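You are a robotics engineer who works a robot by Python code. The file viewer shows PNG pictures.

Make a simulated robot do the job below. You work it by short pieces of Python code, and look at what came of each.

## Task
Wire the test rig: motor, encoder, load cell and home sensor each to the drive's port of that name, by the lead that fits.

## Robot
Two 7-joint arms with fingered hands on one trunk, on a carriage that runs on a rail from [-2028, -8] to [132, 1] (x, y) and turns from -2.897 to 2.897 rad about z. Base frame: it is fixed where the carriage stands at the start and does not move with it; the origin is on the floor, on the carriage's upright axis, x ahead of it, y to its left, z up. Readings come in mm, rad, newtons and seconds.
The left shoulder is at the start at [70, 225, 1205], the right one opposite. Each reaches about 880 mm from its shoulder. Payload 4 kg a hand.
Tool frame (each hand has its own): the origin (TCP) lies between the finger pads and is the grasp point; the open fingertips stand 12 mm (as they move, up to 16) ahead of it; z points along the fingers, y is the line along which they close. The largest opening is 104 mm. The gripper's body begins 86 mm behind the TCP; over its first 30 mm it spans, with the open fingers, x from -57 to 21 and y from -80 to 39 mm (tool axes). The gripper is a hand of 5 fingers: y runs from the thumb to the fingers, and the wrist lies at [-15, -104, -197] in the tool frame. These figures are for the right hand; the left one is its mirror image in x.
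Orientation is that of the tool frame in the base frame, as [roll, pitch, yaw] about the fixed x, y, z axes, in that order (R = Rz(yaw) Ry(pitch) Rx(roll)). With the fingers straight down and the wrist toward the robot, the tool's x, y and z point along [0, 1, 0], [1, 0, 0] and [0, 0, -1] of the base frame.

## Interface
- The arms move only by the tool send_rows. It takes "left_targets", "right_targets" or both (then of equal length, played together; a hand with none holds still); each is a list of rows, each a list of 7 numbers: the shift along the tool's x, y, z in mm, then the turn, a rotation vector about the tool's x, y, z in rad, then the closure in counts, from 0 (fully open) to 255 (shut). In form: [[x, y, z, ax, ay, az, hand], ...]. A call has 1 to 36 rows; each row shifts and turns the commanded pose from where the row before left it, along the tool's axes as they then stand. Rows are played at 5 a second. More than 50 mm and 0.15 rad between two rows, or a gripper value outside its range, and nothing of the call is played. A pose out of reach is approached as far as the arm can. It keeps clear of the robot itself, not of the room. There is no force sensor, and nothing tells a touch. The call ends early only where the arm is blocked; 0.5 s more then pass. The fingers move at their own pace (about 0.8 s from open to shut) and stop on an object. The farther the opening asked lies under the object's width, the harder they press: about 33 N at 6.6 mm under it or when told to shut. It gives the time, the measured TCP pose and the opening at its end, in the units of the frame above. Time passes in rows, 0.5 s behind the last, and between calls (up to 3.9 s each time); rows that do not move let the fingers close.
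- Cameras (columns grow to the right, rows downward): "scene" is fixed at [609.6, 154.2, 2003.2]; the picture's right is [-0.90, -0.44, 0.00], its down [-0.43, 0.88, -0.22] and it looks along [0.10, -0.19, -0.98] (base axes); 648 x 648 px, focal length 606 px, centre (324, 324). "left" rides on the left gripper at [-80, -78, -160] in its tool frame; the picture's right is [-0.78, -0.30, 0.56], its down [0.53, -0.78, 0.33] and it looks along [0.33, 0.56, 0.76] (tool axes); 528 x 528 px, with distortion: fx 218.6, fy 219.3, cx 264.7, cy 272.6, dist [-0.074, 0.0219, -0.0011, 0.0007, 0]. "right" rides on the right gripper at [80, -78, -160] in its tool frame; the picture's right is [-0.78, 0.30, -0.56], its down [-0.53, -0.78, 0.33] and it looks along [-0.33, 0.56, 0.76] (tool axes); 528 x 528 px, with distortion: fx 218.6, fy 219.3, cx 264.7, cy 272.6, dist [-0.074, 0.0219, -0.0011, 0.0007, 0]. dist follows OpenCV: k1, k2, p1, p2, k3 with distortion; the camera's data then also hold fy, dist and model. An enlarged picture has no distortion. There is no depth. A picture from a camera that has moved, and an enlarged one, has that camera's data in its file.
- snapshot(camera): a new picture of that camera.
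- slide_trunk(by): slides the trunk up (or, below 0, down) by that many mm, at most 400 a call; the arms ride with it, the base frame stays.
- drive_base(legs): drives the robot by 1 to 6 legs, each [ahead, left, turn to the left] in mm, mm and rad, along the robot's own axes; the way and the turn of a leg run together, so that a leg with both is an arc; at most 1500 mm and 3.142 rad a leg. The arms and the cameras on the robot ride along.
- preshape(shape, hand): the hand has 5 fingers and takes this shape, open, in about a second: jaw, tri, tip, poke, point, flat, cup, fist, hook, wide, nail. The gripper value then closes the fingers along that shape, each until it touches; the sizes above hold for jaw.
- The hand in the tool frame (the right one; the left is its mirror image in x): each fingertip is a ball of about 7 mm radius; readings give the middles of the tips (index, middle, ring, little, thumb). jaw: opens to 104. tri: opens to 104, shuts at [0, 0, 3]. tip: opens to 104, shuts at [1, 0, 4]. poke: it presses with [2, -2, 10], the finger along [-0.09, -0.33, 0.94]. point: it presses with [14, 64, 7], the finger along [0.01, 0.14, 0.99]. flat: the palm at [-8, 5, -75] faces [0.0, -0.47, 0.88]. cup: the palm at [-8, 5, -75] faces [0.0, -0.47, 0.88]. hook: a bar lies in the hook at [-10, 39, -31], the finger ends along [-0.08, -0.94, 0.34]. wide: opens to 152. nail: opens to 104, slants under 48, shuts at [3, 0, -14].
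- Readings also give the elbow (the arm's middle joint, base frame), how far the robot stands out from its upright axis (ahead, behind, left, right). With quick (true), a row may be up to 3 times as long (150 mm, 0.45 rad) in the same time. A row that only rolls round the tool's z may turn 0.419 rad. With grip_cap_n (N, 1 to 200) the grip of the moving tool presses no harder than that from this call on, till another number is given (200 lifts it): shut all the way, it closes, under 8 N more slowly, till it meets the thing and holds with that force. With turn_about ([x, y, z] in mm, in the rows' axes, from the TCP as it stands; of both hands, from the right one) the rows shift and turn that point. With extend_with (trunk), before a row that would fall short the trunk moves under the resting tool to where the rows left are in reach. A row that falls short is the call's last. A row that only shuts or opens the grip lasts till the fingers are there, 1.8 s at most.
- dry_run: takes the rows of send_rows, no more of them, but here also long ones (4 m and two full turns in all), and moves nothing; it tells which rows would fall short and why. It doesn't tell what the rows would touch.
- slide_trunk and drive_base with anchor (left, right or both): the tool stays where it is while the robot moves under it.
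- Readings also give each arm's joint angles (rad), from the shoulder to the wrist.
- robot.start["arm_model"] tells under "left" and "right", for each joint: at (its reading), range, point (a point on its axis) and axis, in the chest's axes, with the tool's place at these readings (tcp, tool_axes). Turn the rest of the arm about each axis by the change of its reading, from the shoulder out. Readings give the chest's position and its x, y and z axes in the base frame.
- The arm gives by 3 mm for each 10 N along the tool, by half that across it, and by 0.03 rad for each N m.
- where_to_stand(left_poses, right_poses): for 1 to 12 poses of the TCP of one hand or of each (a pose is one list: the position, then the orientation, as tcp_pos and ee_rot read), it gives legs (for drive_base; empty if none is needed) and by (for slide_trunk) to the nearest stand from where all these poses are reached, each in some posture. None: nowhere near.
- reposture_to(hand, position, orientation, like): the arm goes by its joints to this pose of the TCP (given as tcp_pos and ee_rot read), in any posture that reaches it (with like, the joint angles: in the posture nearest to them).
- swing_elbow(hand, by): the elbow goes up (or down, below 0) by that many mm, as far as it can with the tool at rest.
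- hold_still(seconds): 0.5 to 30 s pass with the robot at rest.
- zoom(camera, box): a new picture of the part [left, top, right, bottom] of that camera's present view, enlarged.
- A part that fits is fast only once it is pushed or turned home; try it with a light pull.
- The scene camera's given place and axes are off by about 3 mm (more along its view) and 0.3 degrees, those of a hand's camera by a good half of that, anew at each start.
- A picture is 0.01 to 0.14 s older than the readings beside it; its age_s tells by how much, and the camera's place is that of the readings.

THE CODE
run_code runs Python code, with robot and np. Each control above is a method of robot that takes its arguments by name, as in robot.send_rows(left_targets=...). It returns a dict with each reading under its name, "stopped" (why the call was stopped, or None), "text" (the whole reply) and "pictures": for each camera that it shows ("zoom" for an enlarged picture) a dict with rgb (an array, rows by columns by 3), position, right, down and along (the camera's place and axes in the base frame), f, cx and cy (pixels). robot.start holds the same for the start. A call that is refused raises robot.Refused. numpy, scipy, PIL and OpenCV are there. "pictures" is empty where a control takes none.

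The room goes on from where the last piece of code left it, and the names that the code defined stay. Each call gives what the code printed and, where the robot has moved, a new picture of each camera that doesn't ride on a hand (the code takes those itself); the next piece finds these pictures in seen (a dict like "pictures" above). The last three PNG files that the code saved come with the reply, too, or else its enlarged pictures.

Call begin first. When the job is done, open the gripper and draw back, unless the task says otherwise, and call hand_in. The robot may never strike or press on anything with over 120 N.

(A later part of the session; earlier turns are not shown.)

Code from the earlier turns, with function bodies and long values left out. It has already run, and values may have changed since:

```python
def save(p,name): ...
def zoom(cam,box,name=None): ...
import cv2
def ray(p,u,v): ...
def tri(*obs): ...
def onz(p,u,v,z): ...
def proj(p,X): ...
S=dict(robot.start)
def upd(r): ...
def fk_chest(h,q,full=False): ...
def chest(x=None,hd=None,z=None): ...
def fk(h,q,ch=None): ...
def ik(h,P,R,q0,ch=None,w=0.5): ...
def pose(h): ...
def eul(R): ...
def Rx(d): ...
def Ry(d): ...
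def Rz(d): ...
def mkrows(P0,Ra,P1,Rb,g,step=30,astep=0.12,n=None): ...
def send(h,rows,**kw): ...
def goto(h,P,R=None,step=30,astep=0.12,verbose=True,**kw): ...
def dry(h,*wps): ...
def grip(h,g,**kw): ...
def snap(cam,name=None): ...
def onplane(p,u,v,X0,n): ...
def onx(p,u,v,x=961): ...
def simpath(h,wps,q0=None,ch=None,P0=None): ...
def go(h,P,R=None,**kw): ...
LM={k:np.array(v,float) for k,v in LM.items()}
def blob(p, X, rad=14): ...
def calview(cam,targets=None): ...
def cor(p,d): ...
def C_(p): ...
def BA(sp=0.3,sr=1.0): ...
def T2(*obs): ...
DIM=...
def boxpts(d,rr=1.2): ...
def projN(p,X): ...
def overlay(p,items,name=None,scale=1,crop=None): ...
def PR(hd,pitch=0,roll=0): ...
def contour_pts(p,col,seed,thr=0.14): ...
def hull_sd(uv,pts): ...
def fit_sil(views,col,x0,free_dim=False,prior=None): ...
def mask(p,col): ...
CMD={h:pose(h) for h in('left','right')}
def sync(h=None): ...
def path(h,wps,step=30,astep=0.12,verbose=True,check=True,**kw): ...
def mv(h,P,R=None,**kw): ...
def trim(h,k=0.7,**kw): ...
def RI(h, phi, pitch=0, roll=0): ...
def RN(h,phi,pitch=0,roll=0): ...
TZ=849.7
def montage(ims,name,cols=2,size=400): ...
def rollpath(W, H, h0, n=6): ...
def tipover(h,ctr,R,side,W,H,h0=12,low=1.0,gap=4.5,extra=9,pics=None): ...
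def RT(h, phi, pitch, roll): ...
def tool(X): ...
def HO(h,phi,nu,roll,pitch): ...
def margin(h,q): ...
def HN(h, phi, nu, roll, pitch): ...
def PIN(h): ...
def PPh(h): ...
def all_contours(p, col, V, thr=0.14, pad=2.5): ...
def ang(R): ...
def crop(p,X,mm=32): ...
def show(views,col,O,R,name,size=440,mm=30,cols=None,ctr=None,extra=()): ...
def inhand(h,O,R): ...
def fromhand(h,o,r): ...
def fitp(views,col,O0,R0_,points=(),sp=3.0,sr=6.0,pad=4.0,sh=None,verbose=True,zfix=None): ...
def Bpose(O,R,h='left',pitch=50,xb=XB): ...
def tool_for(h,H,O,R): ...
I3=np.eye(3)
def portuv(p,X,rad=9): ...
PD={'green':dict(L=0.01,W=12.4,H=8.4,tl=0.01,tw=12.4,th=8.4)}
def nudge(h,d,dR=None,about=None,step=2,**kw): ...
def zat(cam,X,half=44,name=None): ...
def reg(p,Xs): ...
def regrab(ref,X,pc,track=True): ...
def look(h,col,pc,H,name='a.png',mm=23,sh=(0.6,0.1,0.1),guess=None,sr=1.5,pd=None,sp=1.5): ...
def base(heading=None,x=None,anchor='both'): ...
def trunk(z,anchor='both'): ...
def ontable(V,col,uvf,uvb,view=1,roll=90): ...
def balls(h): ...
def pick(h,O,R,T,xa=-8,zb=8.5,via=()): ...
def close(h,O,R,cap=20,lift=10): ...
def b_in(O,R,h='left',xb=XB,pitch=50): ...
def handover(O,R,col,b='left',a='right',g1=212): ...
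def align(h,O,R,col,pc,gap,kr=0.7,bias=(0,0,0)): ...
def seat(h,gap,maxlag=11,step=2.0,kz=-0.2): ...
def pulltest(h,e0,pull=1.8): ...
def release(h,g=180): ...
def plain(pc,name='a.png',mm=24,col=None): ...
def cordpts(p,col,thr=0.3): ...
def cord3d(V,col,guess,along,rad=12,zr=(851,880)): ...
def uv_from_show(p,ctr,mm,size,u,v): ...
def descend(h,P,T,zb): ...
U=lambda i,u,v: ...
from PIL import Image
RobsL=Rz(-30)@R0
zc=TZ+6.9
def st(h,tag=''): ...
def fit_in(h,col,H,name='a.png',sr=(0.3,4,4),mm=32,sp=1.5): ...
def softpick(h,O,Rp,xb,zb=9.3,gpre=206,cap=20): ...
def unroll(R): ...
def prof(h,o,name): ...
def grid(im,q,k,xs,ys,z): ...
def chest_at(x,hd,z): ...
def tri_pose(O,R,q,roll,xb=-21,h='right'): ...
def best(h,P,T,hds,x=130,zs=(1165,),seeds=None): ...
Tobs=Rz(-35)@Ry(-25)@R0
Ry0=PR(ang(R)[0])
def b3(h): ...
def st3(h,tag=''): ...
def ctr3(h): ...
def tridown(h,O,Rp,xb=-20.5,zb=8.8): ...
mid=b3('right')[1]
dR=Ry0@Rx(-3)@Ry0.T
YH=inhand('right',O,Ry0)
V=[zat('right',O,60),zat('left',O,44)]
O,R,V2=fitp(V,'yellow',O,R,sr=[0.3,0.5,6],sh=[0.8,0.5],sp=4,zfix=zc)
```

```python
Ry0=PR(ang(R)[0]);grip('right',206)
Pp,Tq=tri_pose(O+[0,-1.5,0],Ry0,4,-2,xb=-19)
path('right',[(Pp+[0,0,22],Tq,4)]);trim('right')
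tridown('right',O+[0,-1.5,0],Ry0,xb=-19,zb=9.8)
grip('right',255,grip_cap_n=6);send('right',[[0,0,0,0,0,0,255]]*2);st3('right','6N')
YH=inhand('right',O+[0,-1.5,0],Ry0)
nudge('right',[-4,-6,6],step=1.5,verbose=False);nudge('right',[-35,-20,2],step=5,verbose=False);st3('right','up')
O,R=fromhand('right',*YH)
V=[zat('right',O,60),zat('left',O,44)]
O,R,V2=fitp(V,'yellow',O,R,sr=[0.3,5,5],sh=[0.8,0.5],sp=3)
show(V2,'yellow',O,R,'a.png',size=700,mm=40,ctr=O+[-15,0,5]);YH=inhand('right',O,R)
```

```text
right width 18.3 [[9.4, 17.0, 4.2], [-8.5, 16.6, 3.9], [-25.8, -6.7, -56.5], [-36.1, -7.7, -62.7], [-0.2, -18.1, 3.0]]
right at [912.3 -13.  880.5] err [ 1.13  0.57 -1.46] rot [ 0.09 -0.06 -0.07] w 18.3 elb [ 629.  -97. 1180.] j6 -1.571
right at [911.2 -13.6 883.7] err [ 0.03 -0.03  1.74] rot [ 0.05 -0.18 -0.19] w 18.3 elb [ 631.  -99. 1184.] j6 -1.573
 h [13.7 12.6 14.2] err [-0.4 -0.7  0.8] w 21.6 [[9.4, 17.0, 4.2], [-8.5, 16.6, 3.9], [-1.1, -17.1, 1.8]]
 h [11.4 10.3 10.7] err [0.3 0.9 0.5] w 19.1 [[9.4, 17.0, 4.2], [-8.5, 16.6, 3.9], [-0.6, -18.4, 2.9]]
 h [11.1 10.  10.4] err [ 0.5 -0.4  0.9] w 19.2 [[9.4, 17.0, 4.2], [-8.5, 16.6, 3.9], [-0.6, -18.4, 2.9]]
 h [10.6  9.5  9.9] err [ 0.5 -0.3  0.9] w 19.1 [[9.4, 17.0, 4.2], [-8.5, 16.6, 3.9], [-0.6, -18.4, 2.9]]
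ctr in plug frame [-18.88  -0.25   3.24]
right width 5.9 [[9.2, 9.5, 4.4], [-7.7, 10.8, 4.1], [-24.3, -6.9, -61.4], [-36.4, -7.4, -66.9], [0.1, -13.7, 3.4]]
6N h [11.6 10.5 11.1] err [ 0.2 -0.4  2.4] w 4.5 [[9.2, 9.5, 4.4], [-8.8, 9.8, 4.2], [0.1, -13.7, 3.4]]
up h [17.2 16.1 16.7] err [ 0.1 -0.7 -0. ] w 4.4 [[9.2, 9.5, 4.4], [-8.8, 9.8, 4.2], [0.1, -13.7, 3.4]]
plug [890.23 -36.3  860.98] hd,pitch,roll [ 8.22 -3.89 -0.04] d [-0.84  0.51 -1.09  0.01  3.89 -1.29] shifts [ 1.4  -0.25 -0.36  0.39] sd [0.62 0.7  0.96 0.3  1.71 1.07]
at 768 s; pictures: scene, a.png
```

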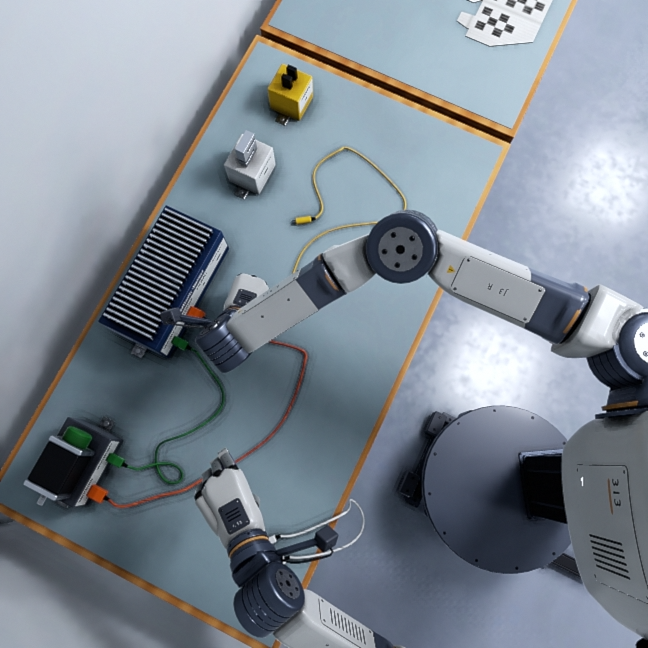

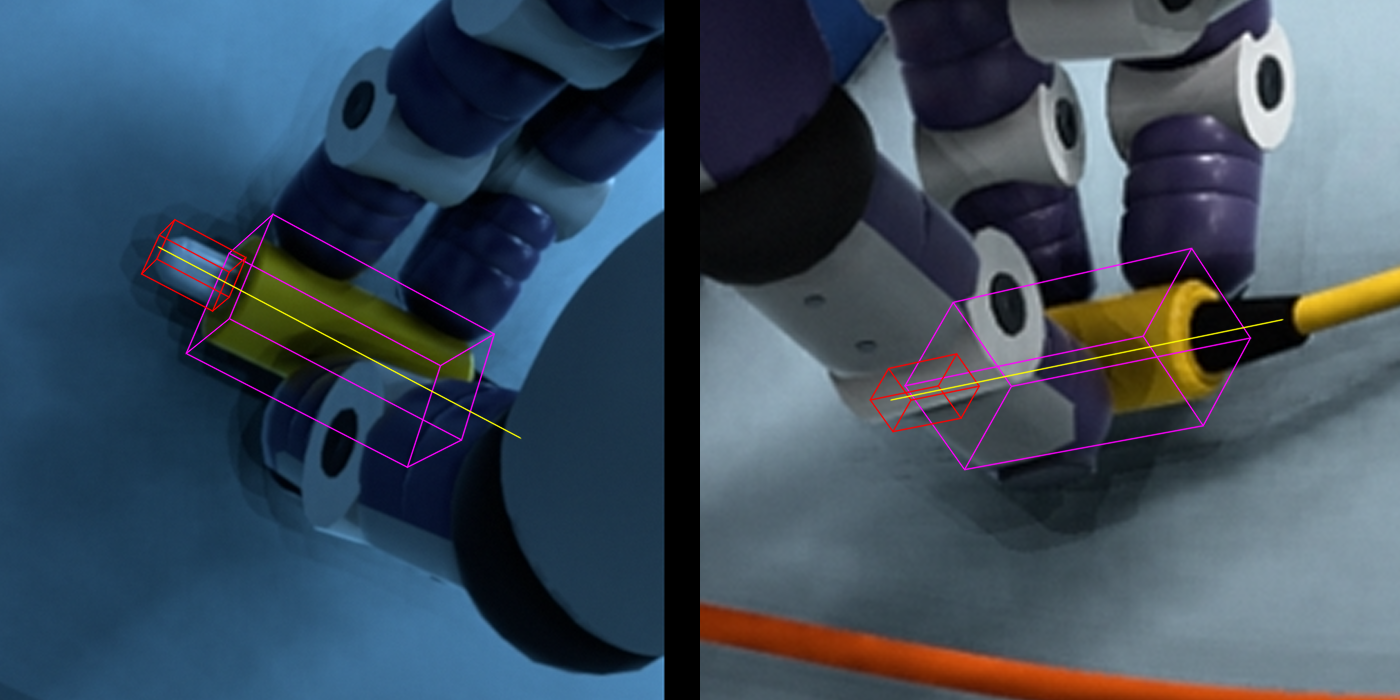

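```python
p=zat('scene',[740,20,853],85)
q=C_(p);im=cv2.resize(np.ascontiguousarray(p['rgb']),(1000,1000),interpolation=cv2.INTER_CUBIC);k=1000/p['rgb'].shape[0]
grid(im,q,k,range(650,851,50),range(-100,201,50),852.5)
Image.fromarray(im).save('a.png')
```

```text
at 768 s; pictures: a.png
```

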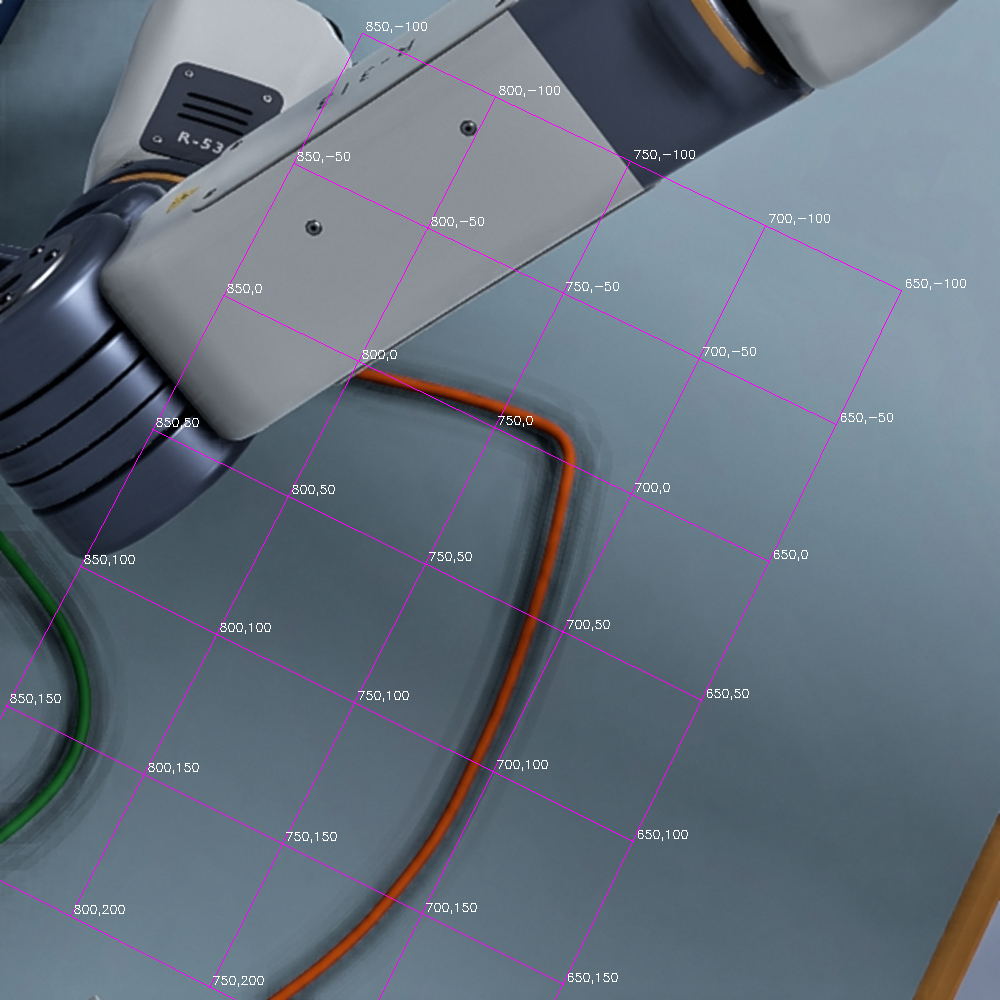

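```python
Ot=np.array([738,50,861.0]);Rt=PR(14,-4)
Pt,Tt=tool_for('right',YH,Ot,Rt)
P,T=CMD['right']
Wr=[(P+[-20,-10,14],T,6),(np.array([770,-50,Pt[2]+18]),Tt,14),(Pt+[-25,-40,18],Tt,14),(Pt+[0,0,16],Tt,10),(Pt,Tt,3)]
s=simpath('right',[w[:2] for w in Wr]);print(s,margin('right',s['q']))
for Pl in([760,310,1040],[730,330,1040],[780,330,1020]):
    s=simpath('left',[(Pl,Tobs)]);print(Pl,s)
```

```text
{'err': np.float64(0.0), 'elb_ymax': -141, 'elb_zmin': 1202, 'wr_ymax': 144, 'elb': array([ 635.04, -141.46, 1205.76]), 'q': array([ 1.62,  0.55, -2.06,  1.57,  1.37, -1.75,  2.91])} [1.35 0.95 0.5  0.94 1.49 0.26 0.09]
[760, 310, 1040] {'err': np.float64(0.0), 'elb_ymax': 400, 'elb_zmin': 1038, 'wr_ymax': 424, 'elb': array([ 323.62,  400.26, 1061.94]), 'q': array([ 1.1 ,  0.07, -0.58,  1.04,  1.24, -1.1 , -0.68])}
[730, 330, 1040] {'err': np.float64(0.0), 'elb_ymax': 420, 'elb_zmin': 1031, 'wr_ymax': 444, 'elb': array([ 299.96,  420.11, 1046.37]), 'q': array([ 1.04,  0.15, -0.56,  1.18,  1.26, -1.14, -0.64])}
[780, 330, 1020] {'err': np.float64(0.0), 'elb_ymax': 392, 'elb_zmin': 1042, 'wr_ymax': 444, 'elb': array([ 336.5 ,  391.07, 1076.36]), 'q': array([ 1.14,  0.03, -0.55,  0.84,  1.29, -1.07, -0.84])}
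at 768 s; pictures: none, as the robot has not moved
```

```python
path('left',[([780,330,1030],Tobs)])
Rt=PR(20,-4);Ot=np.array([713.5,45,861.0])+25*PR(20)[:,0]
Pt,Tt=tool_for('right',YH,Ot,Rt)
P,T=CMD['right']
path('right',[(P+[-20,-10,14],T,6),(np.array([790,-55,Pt[2]+18]),Tt,14)],astep=0.06)
base(20)
Wr=[(Pt+[-22,-45,18],Tt,12),(Pt+[-12,-4,16],Tt,10),(Pt+[0,0,14],Tt,5)]
s=simpath('right',[w[:2] for w in Wr]);print(s,margin('right',s['q']))
path('right',Wr);trim('right');st3('right')
O,R=fromhand('right',*YH)
V=[zat('right',O,60),zat('left',O,44)]
O,R,V2=fitp(V,'yellow',O,R,sr=[0.3,3,3],sh=[0.8,0.5],sp=2)
show(V2,'yellow',O,R,'a.png',size=700,mm=50,ctr=O+[-15,0,0])
```

```text
left at [ 778.6  330.8 1030.3] err [-1.4  0.8  0.3] rot [-0.01 -0.01 -0.11] w 36.9 elb [ 338.  392. 1082.] j6 -1.082
right at [791.1 -54.9 890.4] err [1.1  0.1  2.05] rot [-0.19 -0.25 -0.22] w 4.5 elb [ 627. -229. 1230.] j6 -1.623
base [122.5, -1.6, 0.343] chest [119.4, 0.5, 1200.4] elbows [345.1, 425.4, 1040.7] [597.3, -221.0, 1222.0] tcp [780.5, 332.2, 1029.9] [791.5, -54.0, 888.7]
{'err': np.float64(0.0), 'elb_ymax': -146, 'elb_zmin': 1212, 'wr_ymax': 139, 'elb': array([ 599.36, -146.2 , 1212.48]), 'q': array([ 1.64,  0.28, -2.05,  1.43,  1.35, -1.71,  2.74])} [1.33 0.68 0.51 1.08 1.51 0.29 0.27]
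right at [718.4  47.4 884.1] err [-1.47  1.41 -0.25] rot [0.05 0.09 0.09] w 6.2 elb [ 600. -146. 1212.] j6 -1.714
right at [718.4  46.3 884.8] err [-1.47  0.31  0.45] rot [ 0.04 -0.04  0.03] w 6.2 elb [ 598. -147. 1212.] j6 -1.714
 h [31.7 30.2 32.2] err [-1.5  0.3  0.4] w 6.2 [[9.5, 8.9, 4.4], [-9.3, 11.0, 4.6], [0.1, -11.9, 2.5]]
plug [736.21  51.98 874.57] hd,pitch,roll [22.99  1.09  0.1 ] d [ 0.68 -1.89 -0.89  0.   -5.03  2.96] shifts [ 0.21  0.69 -0.21 -0.2 ] sd [0.35 0.82 0.9  0.3  0.67 0.63]
at 779 s; pictures: scene, a.png
```

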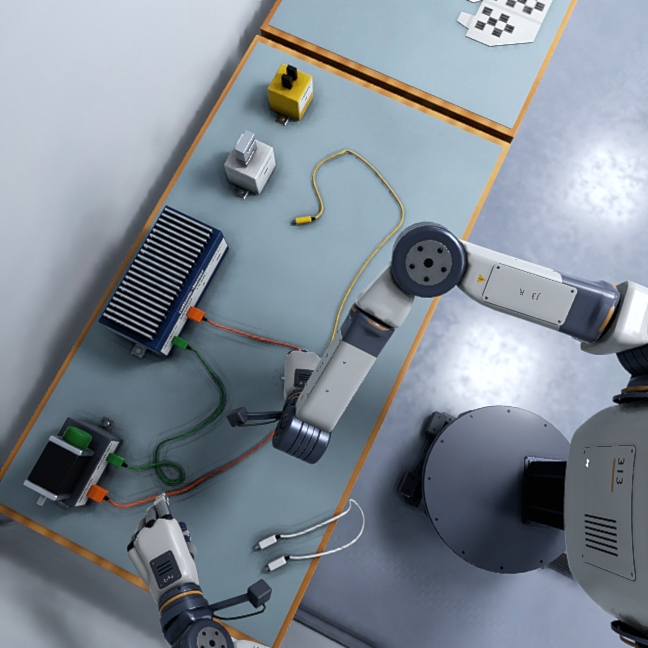

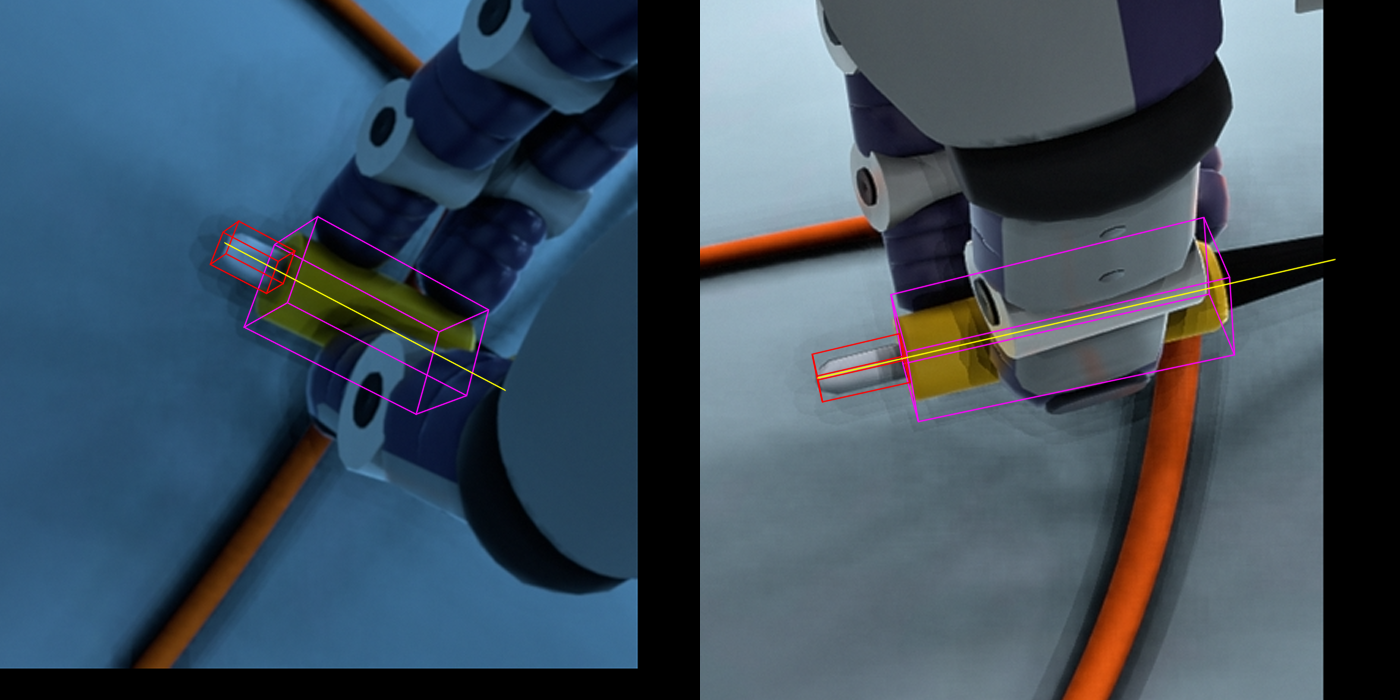

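```python
sup=O+R@[-25,0,0];dR=PR(ang(R)[0],-7)@R.T
nudge('right',[0,0,TZ+12.4-sup[2]],dR,sup,step=1.5,verbose=False);st3('right')
grip('right',216);grip('right',200)
P,T=CMD['right'];path('right',[(P+[0,0,20],T,4),(P+[0,-10,90],T,20)])
O=np.array([736,52,857.]);R=PR(23,-11)
V=[zat('right',O,60),zat('left',O,44)]
O,R,V2=fitp(V,'yellow',O,R,sr=[0.3,6,6],sh=[0.8,0.5],sp=3)
show(V2,'yellow',O,R,'a.png',size=700,mm=45,ctr=O+[-20,0,0])
```

```text
h [16.5 17.1 17.5] err [-0.  -1.  -0.9] w 5.5 [[9.2, 7.7, 3.9], [-9.3, 11.0, 4.6], [0.1, -11.9, 2.5]]
right width 13.7 [[7.6, 15.3, 3.9], [-8.7, 14.5, 3.7], [-25.0, -5.8, -57.3], [-36.6, -8.7, -63.1], [1.3, -16.5, 3.0]]
right width 19.1 [[8.0, 17.9, 4.3], [-8.8, 18.5, 5.0], [-24.9, -6.9, -55.3], [-36.2, -8.1, -61.9], [0.3, -19.3, 3.8]]
right at [720.8  37.5 960.9] err [-0.32  0.96 -0.29] rot [-0.2  -0.38 -0.01] w 19.1 elb [ 594. -149. 1260.] j6 -1.824
plug [736.39  52.19 855.64] hd,pitch,roll [ 23.89 -10.52   0.18] d [ 0.39  0.19 -1.36  0.02 -0.48  0.88] shifts [ 0.76  0.42 -0.12  0.13] sd [0.34 0.67 0.8  0.3  0.62 0.5 ]
at 785 s; pictures: scene, a.png
```

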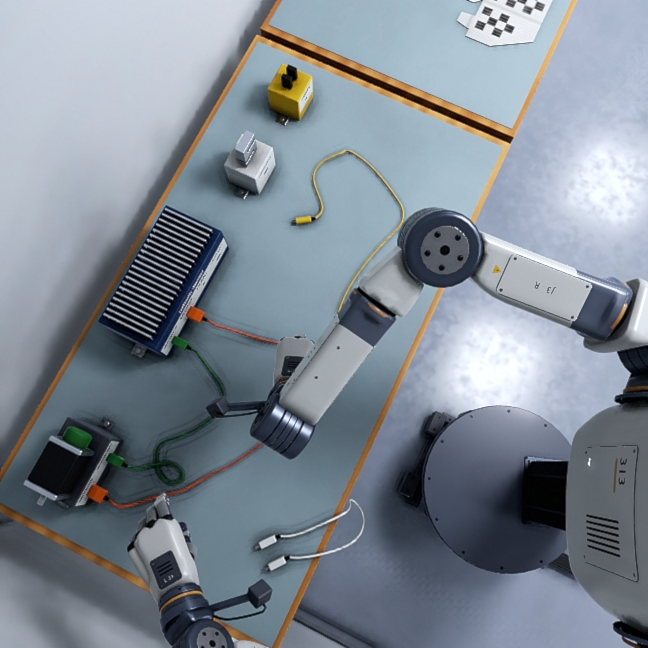

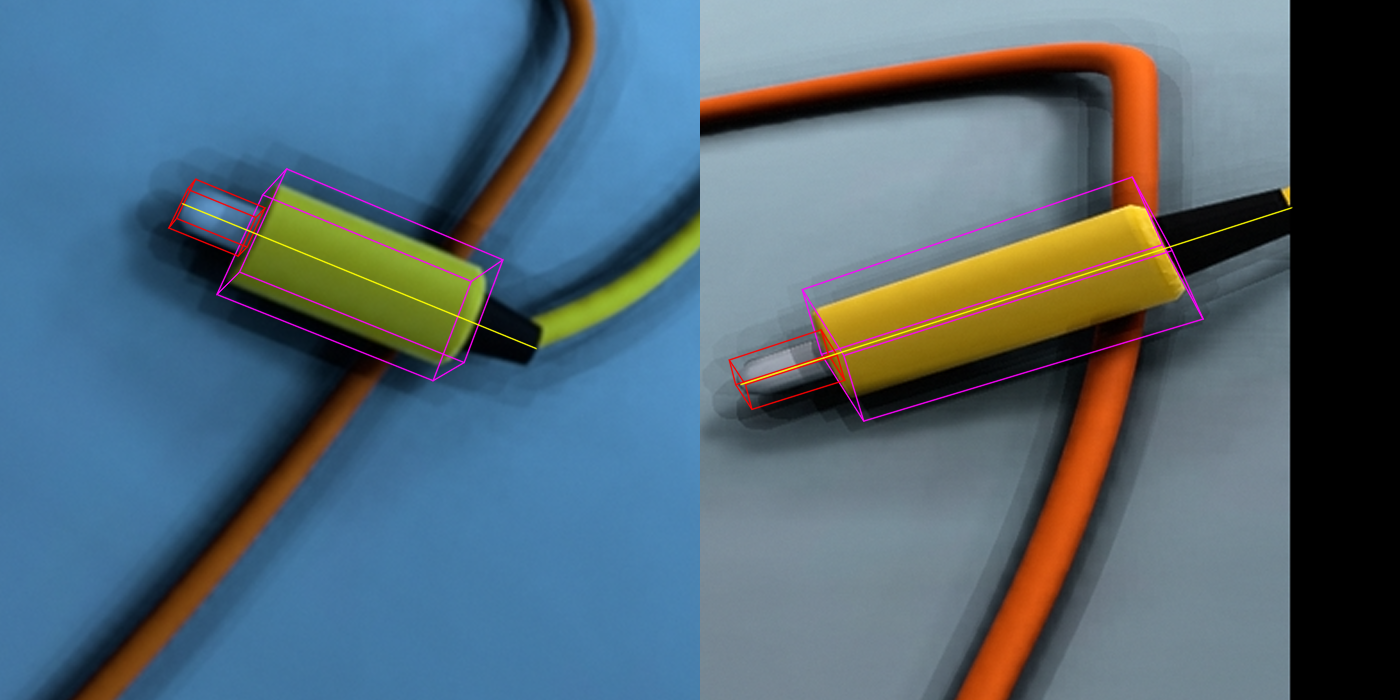

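```python
O[2]=856.5
Pb,Tb=Bpose(O,R,'right',50,-36.5)
W=[(np.array([750,-50,1000.]),RT('right',70,0,0)),(np.array([750,-50,1000.]),RT('right',130,10,0)),(Pb+[-10,-20,90],Tb),(Pb+[0,0,50],Tb)]
s=simpath('right',W+[(Pb,Tb)]);print(s,margin('right',s['q']))
path('right',W[:2])
upd(robot.preshape(shape='tip',hand='right'));grip('right',212,grip_cap_n=200)
path('right',W[2:]+[(Pb+[0,0,24],Tb,8)]);trim('right')
path('left',[([800,270,990],Tobs)])
V=[zat('right',O,60),zat('scene',O,54),zat('left',O,44)]
O,R,V2=fitp(V,'yellow',O,R,sr=[0.3,2,2],sh=[0.8,0.8,0.6],sp=2,zfix=856.5)
show(V2,'yellow',O,R,'a.png',size=600,mm=40,ctr=O+R@[-25,0,5])
print(R.T@(balls('right')-O).T)
```

```text
{'err': np.float64(0.0), 'elb_ymax': -187, 'elb_zmin': 1185, 'wr_ymax': 105, 'elb': array([ 548.98, -368.87, 1185.25]), 'q': array([ 1.54,  0.96, -2.08,  1.86,  1.29, -0.16, -0.83])} [1.43 1.36 0.49 0.65 1.58 1.85 2.17]
right at [749.8 -50.4 999.8] err [-0.2 -0.4 -0.2] rot [ 0.09  0.03 -0.  ] w 19.1 elb [ 514. -408. 1256.] j6 -0.696
right width 16.3 [[0.0, 14.9, 3.3], [-9.5, -3.4, -46.5], [-24.9, -6.9, -55.3], [-36.2, -8.1, -61.9], [-0.1, -16.2, 3.9]]
right at [702.1  36.3 891.1] err [-0.27 -0.81  0.76] rot [0.2  0.16 0.02] w 18.3 elb [ 546. -374. 1198.] j6 -0.19
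right at [701.7  36.8 890.8] err [-0.67 -0.31  0.46] rot [-0.25 -0.04 -0.11] w 18.3 elb [ 548. -374. 1196.] j6 -0.204
left at [799.  269.  991.6] err [-1.  -1.   1.6] rot [ 0.18 -0.14  0.35] w 36.9 elb [ 357.  387. 1023.] j6 -1.002
plug [735.12  53.27 856.37] hd,pitch,roll [24.11 -8.59  0.23] d [-1.28  1.08 -0.13  0.01 -1.93  0.22] shifts [-2.03 -1.03 -0.46  0.22 -0.08 -0.04] sd [0.32 0.46 0.19 0.3  0.37 0.35]
[[-39.2  -39.58]
 [ 12.63 -18.47]
 [ 26.36  27.19]]
at 798 s; pictures: scene, a.png
```

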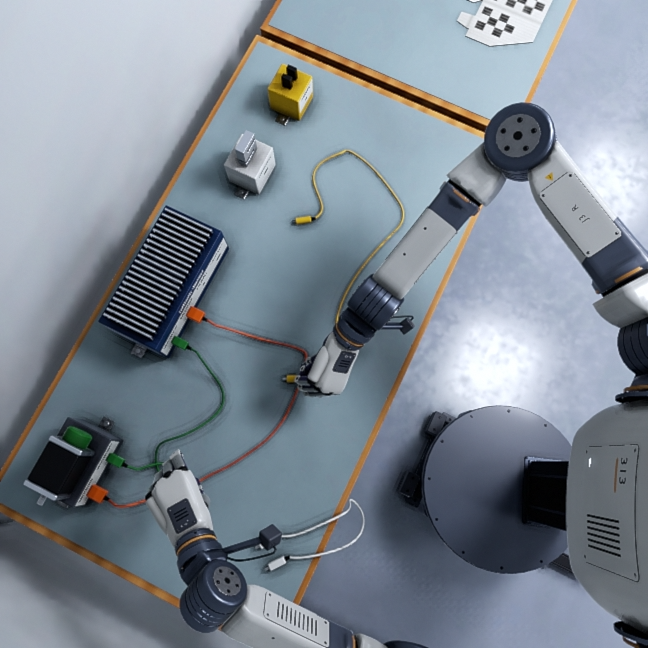

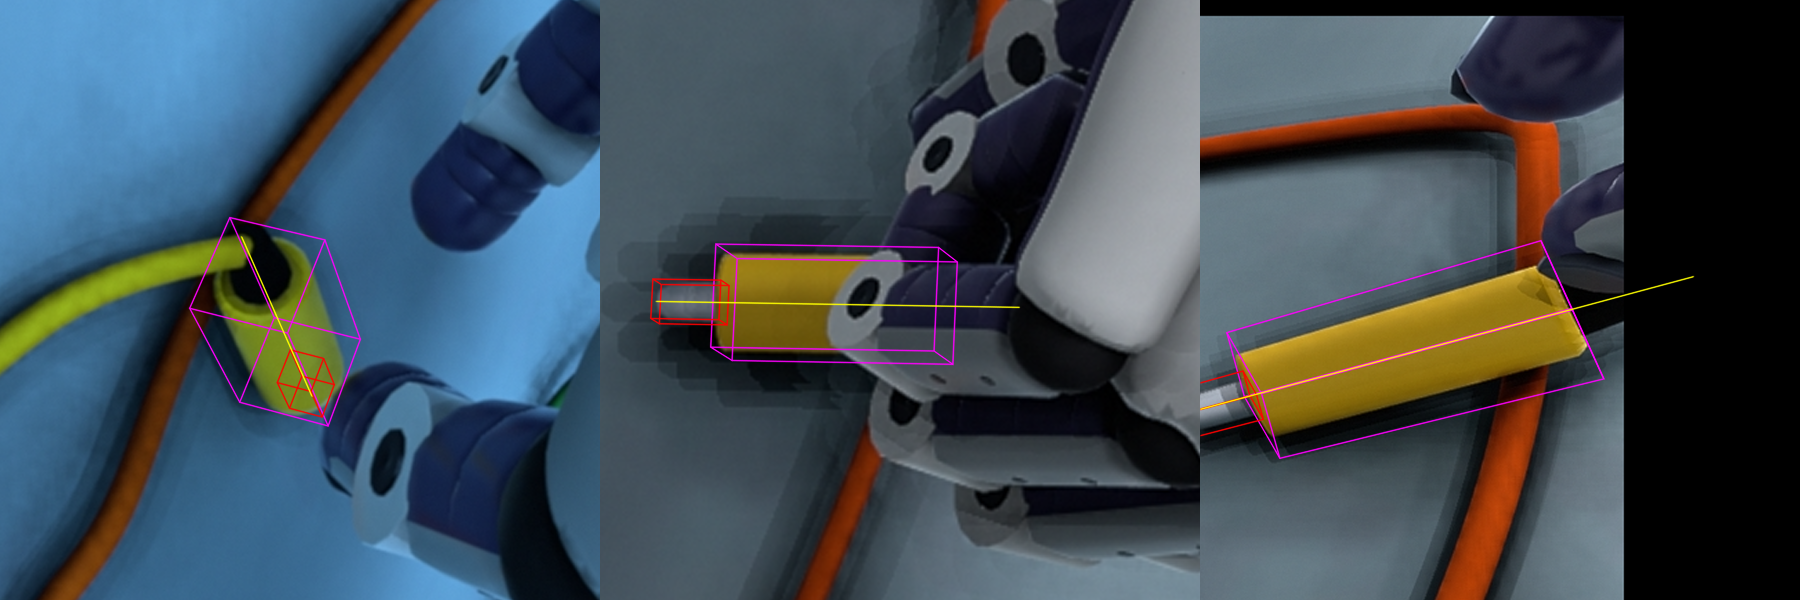

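```python
R=PR(24,-9.5)
def goto_balls(h,O,R,tgt,tol=(0.9,1.2,0.5),n=6):
    for i in range(n):
        e=R.T@(balls(h).mean(0)-O)-np.array(tgt,float);print(' ball err',e.round(1),'heights',(balls(h)[:,2]-TZ).round(1))
        if (np.abs(e)<tol).all(): break
        nudge(h,-0.7*R@e,step=1.0,verbose=False)
O[1]-=0.7
d=O+R@[-37,0,4]-balls('right').mean(0);nudge('right',d,step=3,verbose=False)
goto_balls('right',O,R,[-37,0,-2])
V=[zat('right',O,60),zat('left',O+R@[-25,0,0],44)]
show(V,'yellow',O,R,'a.png',size=800,mm=32,ctr=O+R@[-30,0,0])
```

```text
ball err [1.  2.6 5.8] heights [15.9 16.7]
 ball err [0.4 0.3 1. ] heights [11.3 12.1]
 ball err [ 0.5 -1.7  0.1] heights [10.5 11.1]
 ball err [ 0.9 -1.5 -0.5] heights [10.8  9.5]
 ball err [ 0.   0.2 -0.8] heights [10.2  9.7]
 ball err [ 0.4 -0.3 -0.2] heights [10.2 10.8]
at 804 s; pictures: scene, a.png
```

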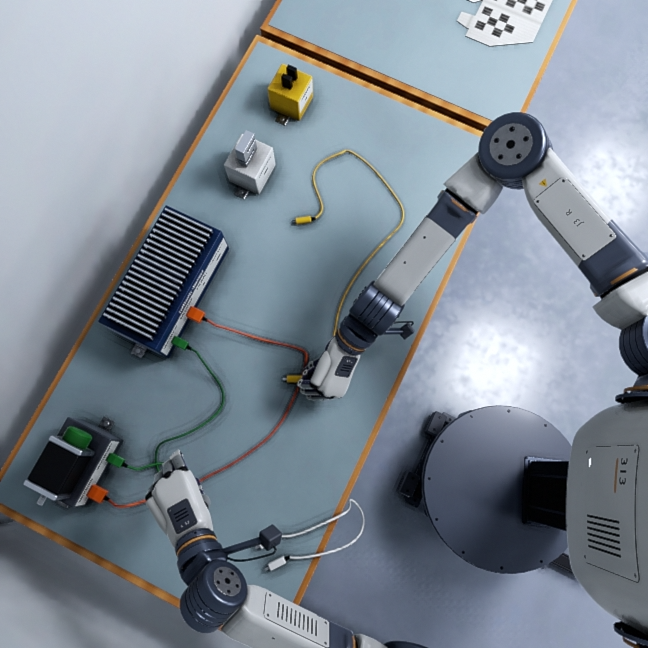

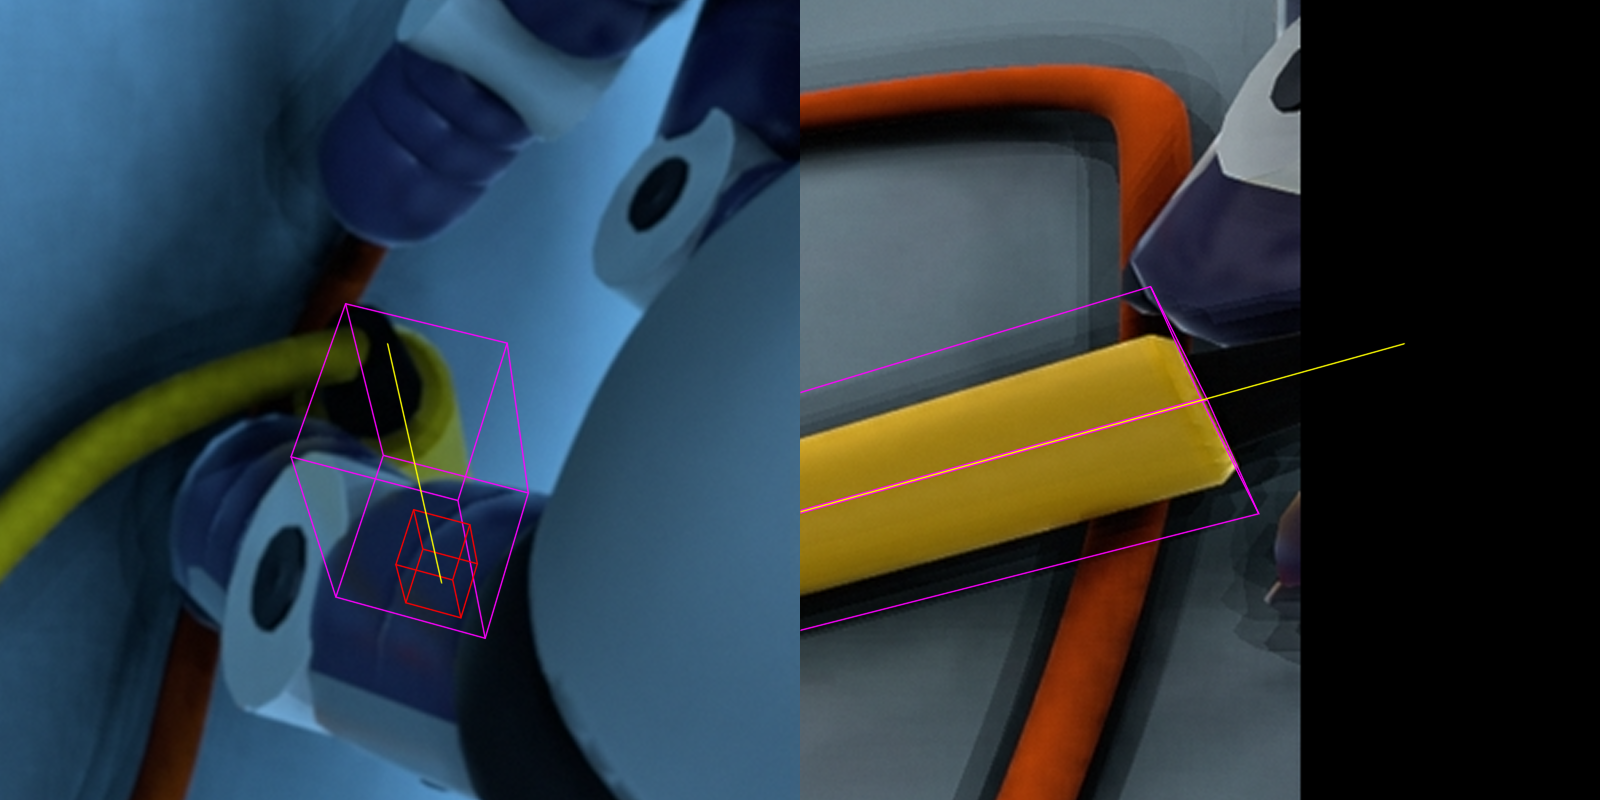

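```python
grip('right',255,grip_cap_n=6);send('right',[[0,0,0,0,0,0,255]]*2);st('right','6N')
grip('right',255,grip_cap_n=14);send('right',[[0,0,0,0,0,0,255]]*2);st('right','14N')
YH=inhand('right',O,R)
nudge('right',[0,0,16],step=2,verbose=False);st('right','up')
path('left',[([790,250,990],Tobs)])
O,R=fit_in('right','yellow',YH,mm=32,sr=(0.3,8,8),sp=3)
```

```text
right width 0.1 [[1.1, 7.3, 4.9], [-8.9, -3.8, -49.0], [-25.3, -6.8, -56.4], [-36.1, -7.9, -64.2], [-0.2, -8.8, 3.3]]
6N h [ 8.3 10.4] err [ 1.7 -0.2 -2.1] w 0.1 [[1.1, 7.3, 4.9], [-0.2, -8.8, 3.3]]
right width 0.1 [[4.9, 4.3, 4.6], [-9.2, -1.0, -58.1], [-24.7, -3.4, -65.8], [-37.0, -6.1, -69.6], [1.0, -6.7, 3.1]]
14N h [10.3 12.6] err [ 0.8  0.3 -0.3] w 0.1 [[1.6, 4.7, 4.2], [-0.9, -7.4, 3.3]]
up h [25.6 27.9] err [ 0.6 -0.4 -1. ] w 0.1 [[1.6, 4.7, 4.2], [-0.9, -7.4, 3.3]]
left at [790.3 249.5 990.6] err [ 0.3 -0.5  0.6] rot [ 0.24 -0.05  0.18] w 36.9 elb [ 350.  388. 1014.] j6 -0.998
plug [733.5   59.24 868.68] hd,pitch,roll [ 29.82 -16.98   1.32] d [-1.59  7.29 -3.08  0.01  7.54  5.48] shifts [-0.11 -0.26 -0.78  0.56 -0.53 -1.15] sd [0.36 0.5  0.6  0.3  0.89 0.53]
balls in plug frame [[-39.4, 2.9, -5.0], [-39.9, -9.3, -2.5]] w 0.1
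at 811 s; pictures: scene, a.png
```

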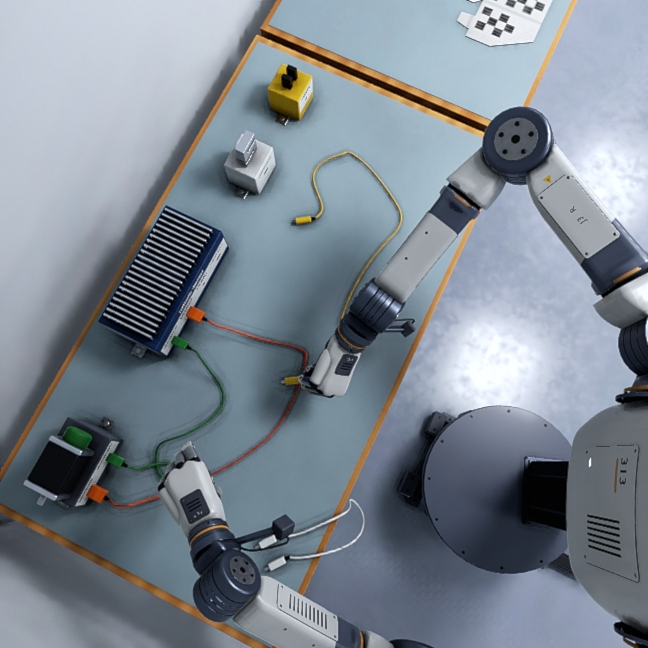

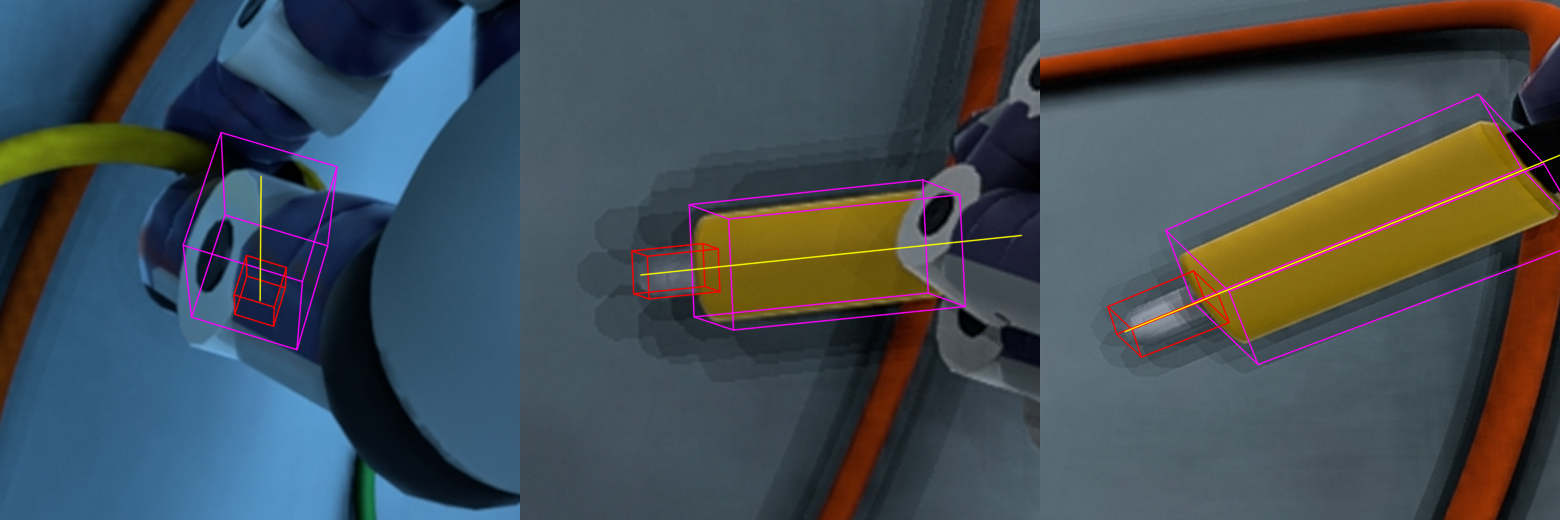

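```python
R=unroll(R);YH=inhand('right',O,R)
pc=LM['d_home'].copy()
P1,T1=tool_for('right',YH,[745,-10,885],PR(20,-10))
P2,T2r=tool_for('right',YH,[790,-70,888],PR(10,-4))
Pi,Ti=tool_for('right',YH,pc+[-34,0,0],I3)
path('right',[(P1,T1,8),(P2,T2r,10)],astep=0.05)
base(8);trunk(1165)
path('left',[([850,220,1000],RobsL),([868,190,945],RobsL)])
s=simpath('right',[(Pi,Ti),(Pi+[45,0,0],Ti)]);print(s,margin('right',s['q']))
path('right',[(Pi+[-30,-5,0],Ti,12),(Pi,Ti,8)],astep=0.05);trim('right')
O,R=fromhand('right',*YH)
REF=[reg(zat('scene',O,54),[pc]),reg(zat('left',O,44),[pc])]
O,R,V2=look('right','yellow',pc,YH,sr=[0.3,6,6],sp=4,sh=(1.5,0.1,0.1),mm=34);st('right')
```

```text
right at [748.5 -79.5 889. ] err [ 0.02 -0.61 -0.52] rot [-0.29 -0.12  0.14] w 0.1 elb [ 458. -456. 1132.] j6 -0.291
base [120.1, -0.3, 0.145] chest [119.3, 0.4, 1206.0] elbows [361.2, 410.9, 998.2] [443.1, -451.3, 1116.5] tcp [789.1, 251.9, 990.9] [747.6, -77.9, 888.3]
chest [118.7, 1.1, 1164.8] elbows [375.3, 417.0, 975.7] [445.2, -458.6, 1100.8]
left at [867.5 189.5 943.7] err [-0.5 -0.5 -1.3] rot [0.07 0.   0.16] w 36.9 elb [ 477.  309. 1073.] j6 -1.218
{'err': np.float64(0.0), 'elb_ymax': -334, 'elb_zmin': 1074, 'wr_ymax': -129, 'elb': array([ 531.39, -333.93, 1100.72]), 'q': array([ 1.36,  0.57, -1.7 ,  1.2 ,  0.76, -0.21, -0.37])} [1.6  0.97 0.86 1.16 2.11 1.8  2.63]
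right at [882.2 -38.2 889.2] err [ 1.98 -1.27  0.8 ] rot [-0.01 -0.33 -0.01] w 0.1 elb [ 508. -366. 1075.] j6 -0.361
right at [879.6 -36.7 887.7] err [-0.62  0.23 -0.7 ] rot [ 0.13 -0.    0.07] w 0.1 elb [ 512. -366. 1070.] j6 -0.361
 reg scene [ 0.02 -0.02] mm; area mm2 9.9
 reg left [-0.7  -0.12] mm; area mm2 24.0
 drift px [ 0.01 -0.01] score 1.0
plug [921.79 -35.64 887.14] hd,pitch,roll [-1.21 -4.02  0.07] d [-0.24 -0.54 -2.   -0.02  4.02 -1.29] shifts [-1.83 -2.68  0.    0.01 -0.01 -0.03] sd [0.16 0.22 0.33 0.3  0.89 0.63]
tip-port [-25.59  -0.45  -3.35] face gap 34.86 in hand [-22.67   5.22  35.21]
 h [34.5 36.7] err [-0.6  0.2 -0.7] w 0.1 [[1.6, 4.7, 4.2], [-0.9, -7.4, 3.3]]
at 824 s; pictures: scene, a.png
```

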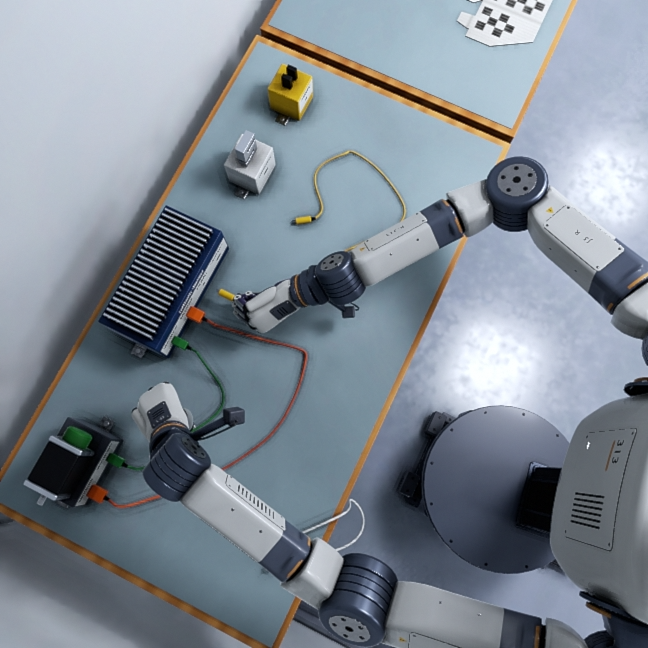

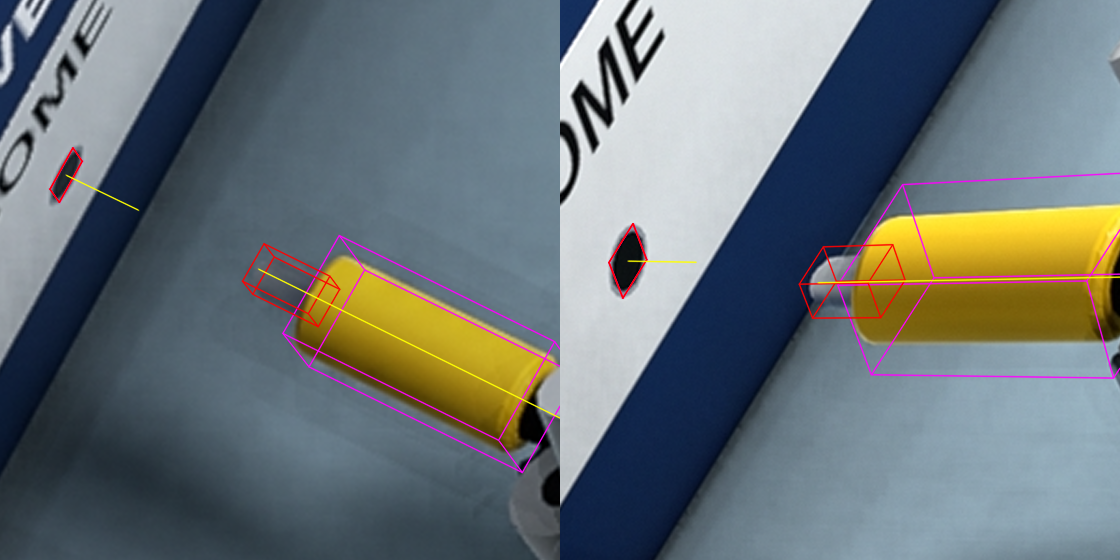

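```python
def look2(h,col,pc,H,name='a.png',mm=26,guess=None,sr=(0.3,3,3),sp=2,dx=0):
    O,R=fromhand(h,*H) if guess is None else guess
    Vr=[regrab(r,O,pc) for r in REF]
    O,R,V2=fitp(Vr,col,O,R,sh=[0.1]*len(Vr),sp=sp,sr=list(sr),pad=3)
    if DIM[col].get('round'): R=unroll(R)
    show(V2,col,O,R,name,size=640,mm=mm,ctr=O+[dx,0,0],extra=[(pc,I3,PD[col])])
    print('tip-port',O+R@[DIM[col]['tl'],0,0]-pc,'face gap',round(pc[0]-O[0],2),'balls in plug',(R.T@(balls(h).mean(0)-O)).round(1));return O,R
O,R=look2('right','yellow',pc,inhand('right',O,unroll(R)),'b.png');YH=inhand('right',O,R)
align('right',O,R,'yellow',pc,4.5,kr=0.9)
O,R=look2('right','yellow',pc,YH,dx=-6);YH=inhand('right',O,R)
```

```text
drift px [ 0.04 -0.27] score 0.997
plug [921.67 -35.72 887.05] hd,pitch,roll [-2.53 -5.53 -0.13] d [-0.11 -0.09 -0.1  -0.02  1.52 -1.32] shifts [ 0.02  0.01 -0.02 -0.02] sd [0.17 0.21 0.32 0.3  0.86 0.61]
tip-port [-25.73  -0.75  -3.69] face gap 34.97 balls in plug [-38.8  -4.3  -5.5]
right at [900.9 -37.6 886.6] err [-0.61  0.6  -1.08] rot [-0.17  0.23 -0.15] w 0.1 elb [ 510. -360. 1062.] j6 -0.257
 drift px [-0.34  0.18] score 0.984
plug [942.23 -34.97 889.63] hd,pitch,roll [-0.16 -0.91 -0.31] d [-0.59  0.13  0.21 -0.03  0.12  0.32] shifts [-0.    0.02  0.   -0.02] sd [0.17 0.2  0.3  0.3  0.86 0.58]
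tip-port [-5.12  0.38 -0.36] face gap 14.42 balls in plug [-38.2  -4.2  -5.8]
at 828 s; pictures: scene, b.png, a.png
```

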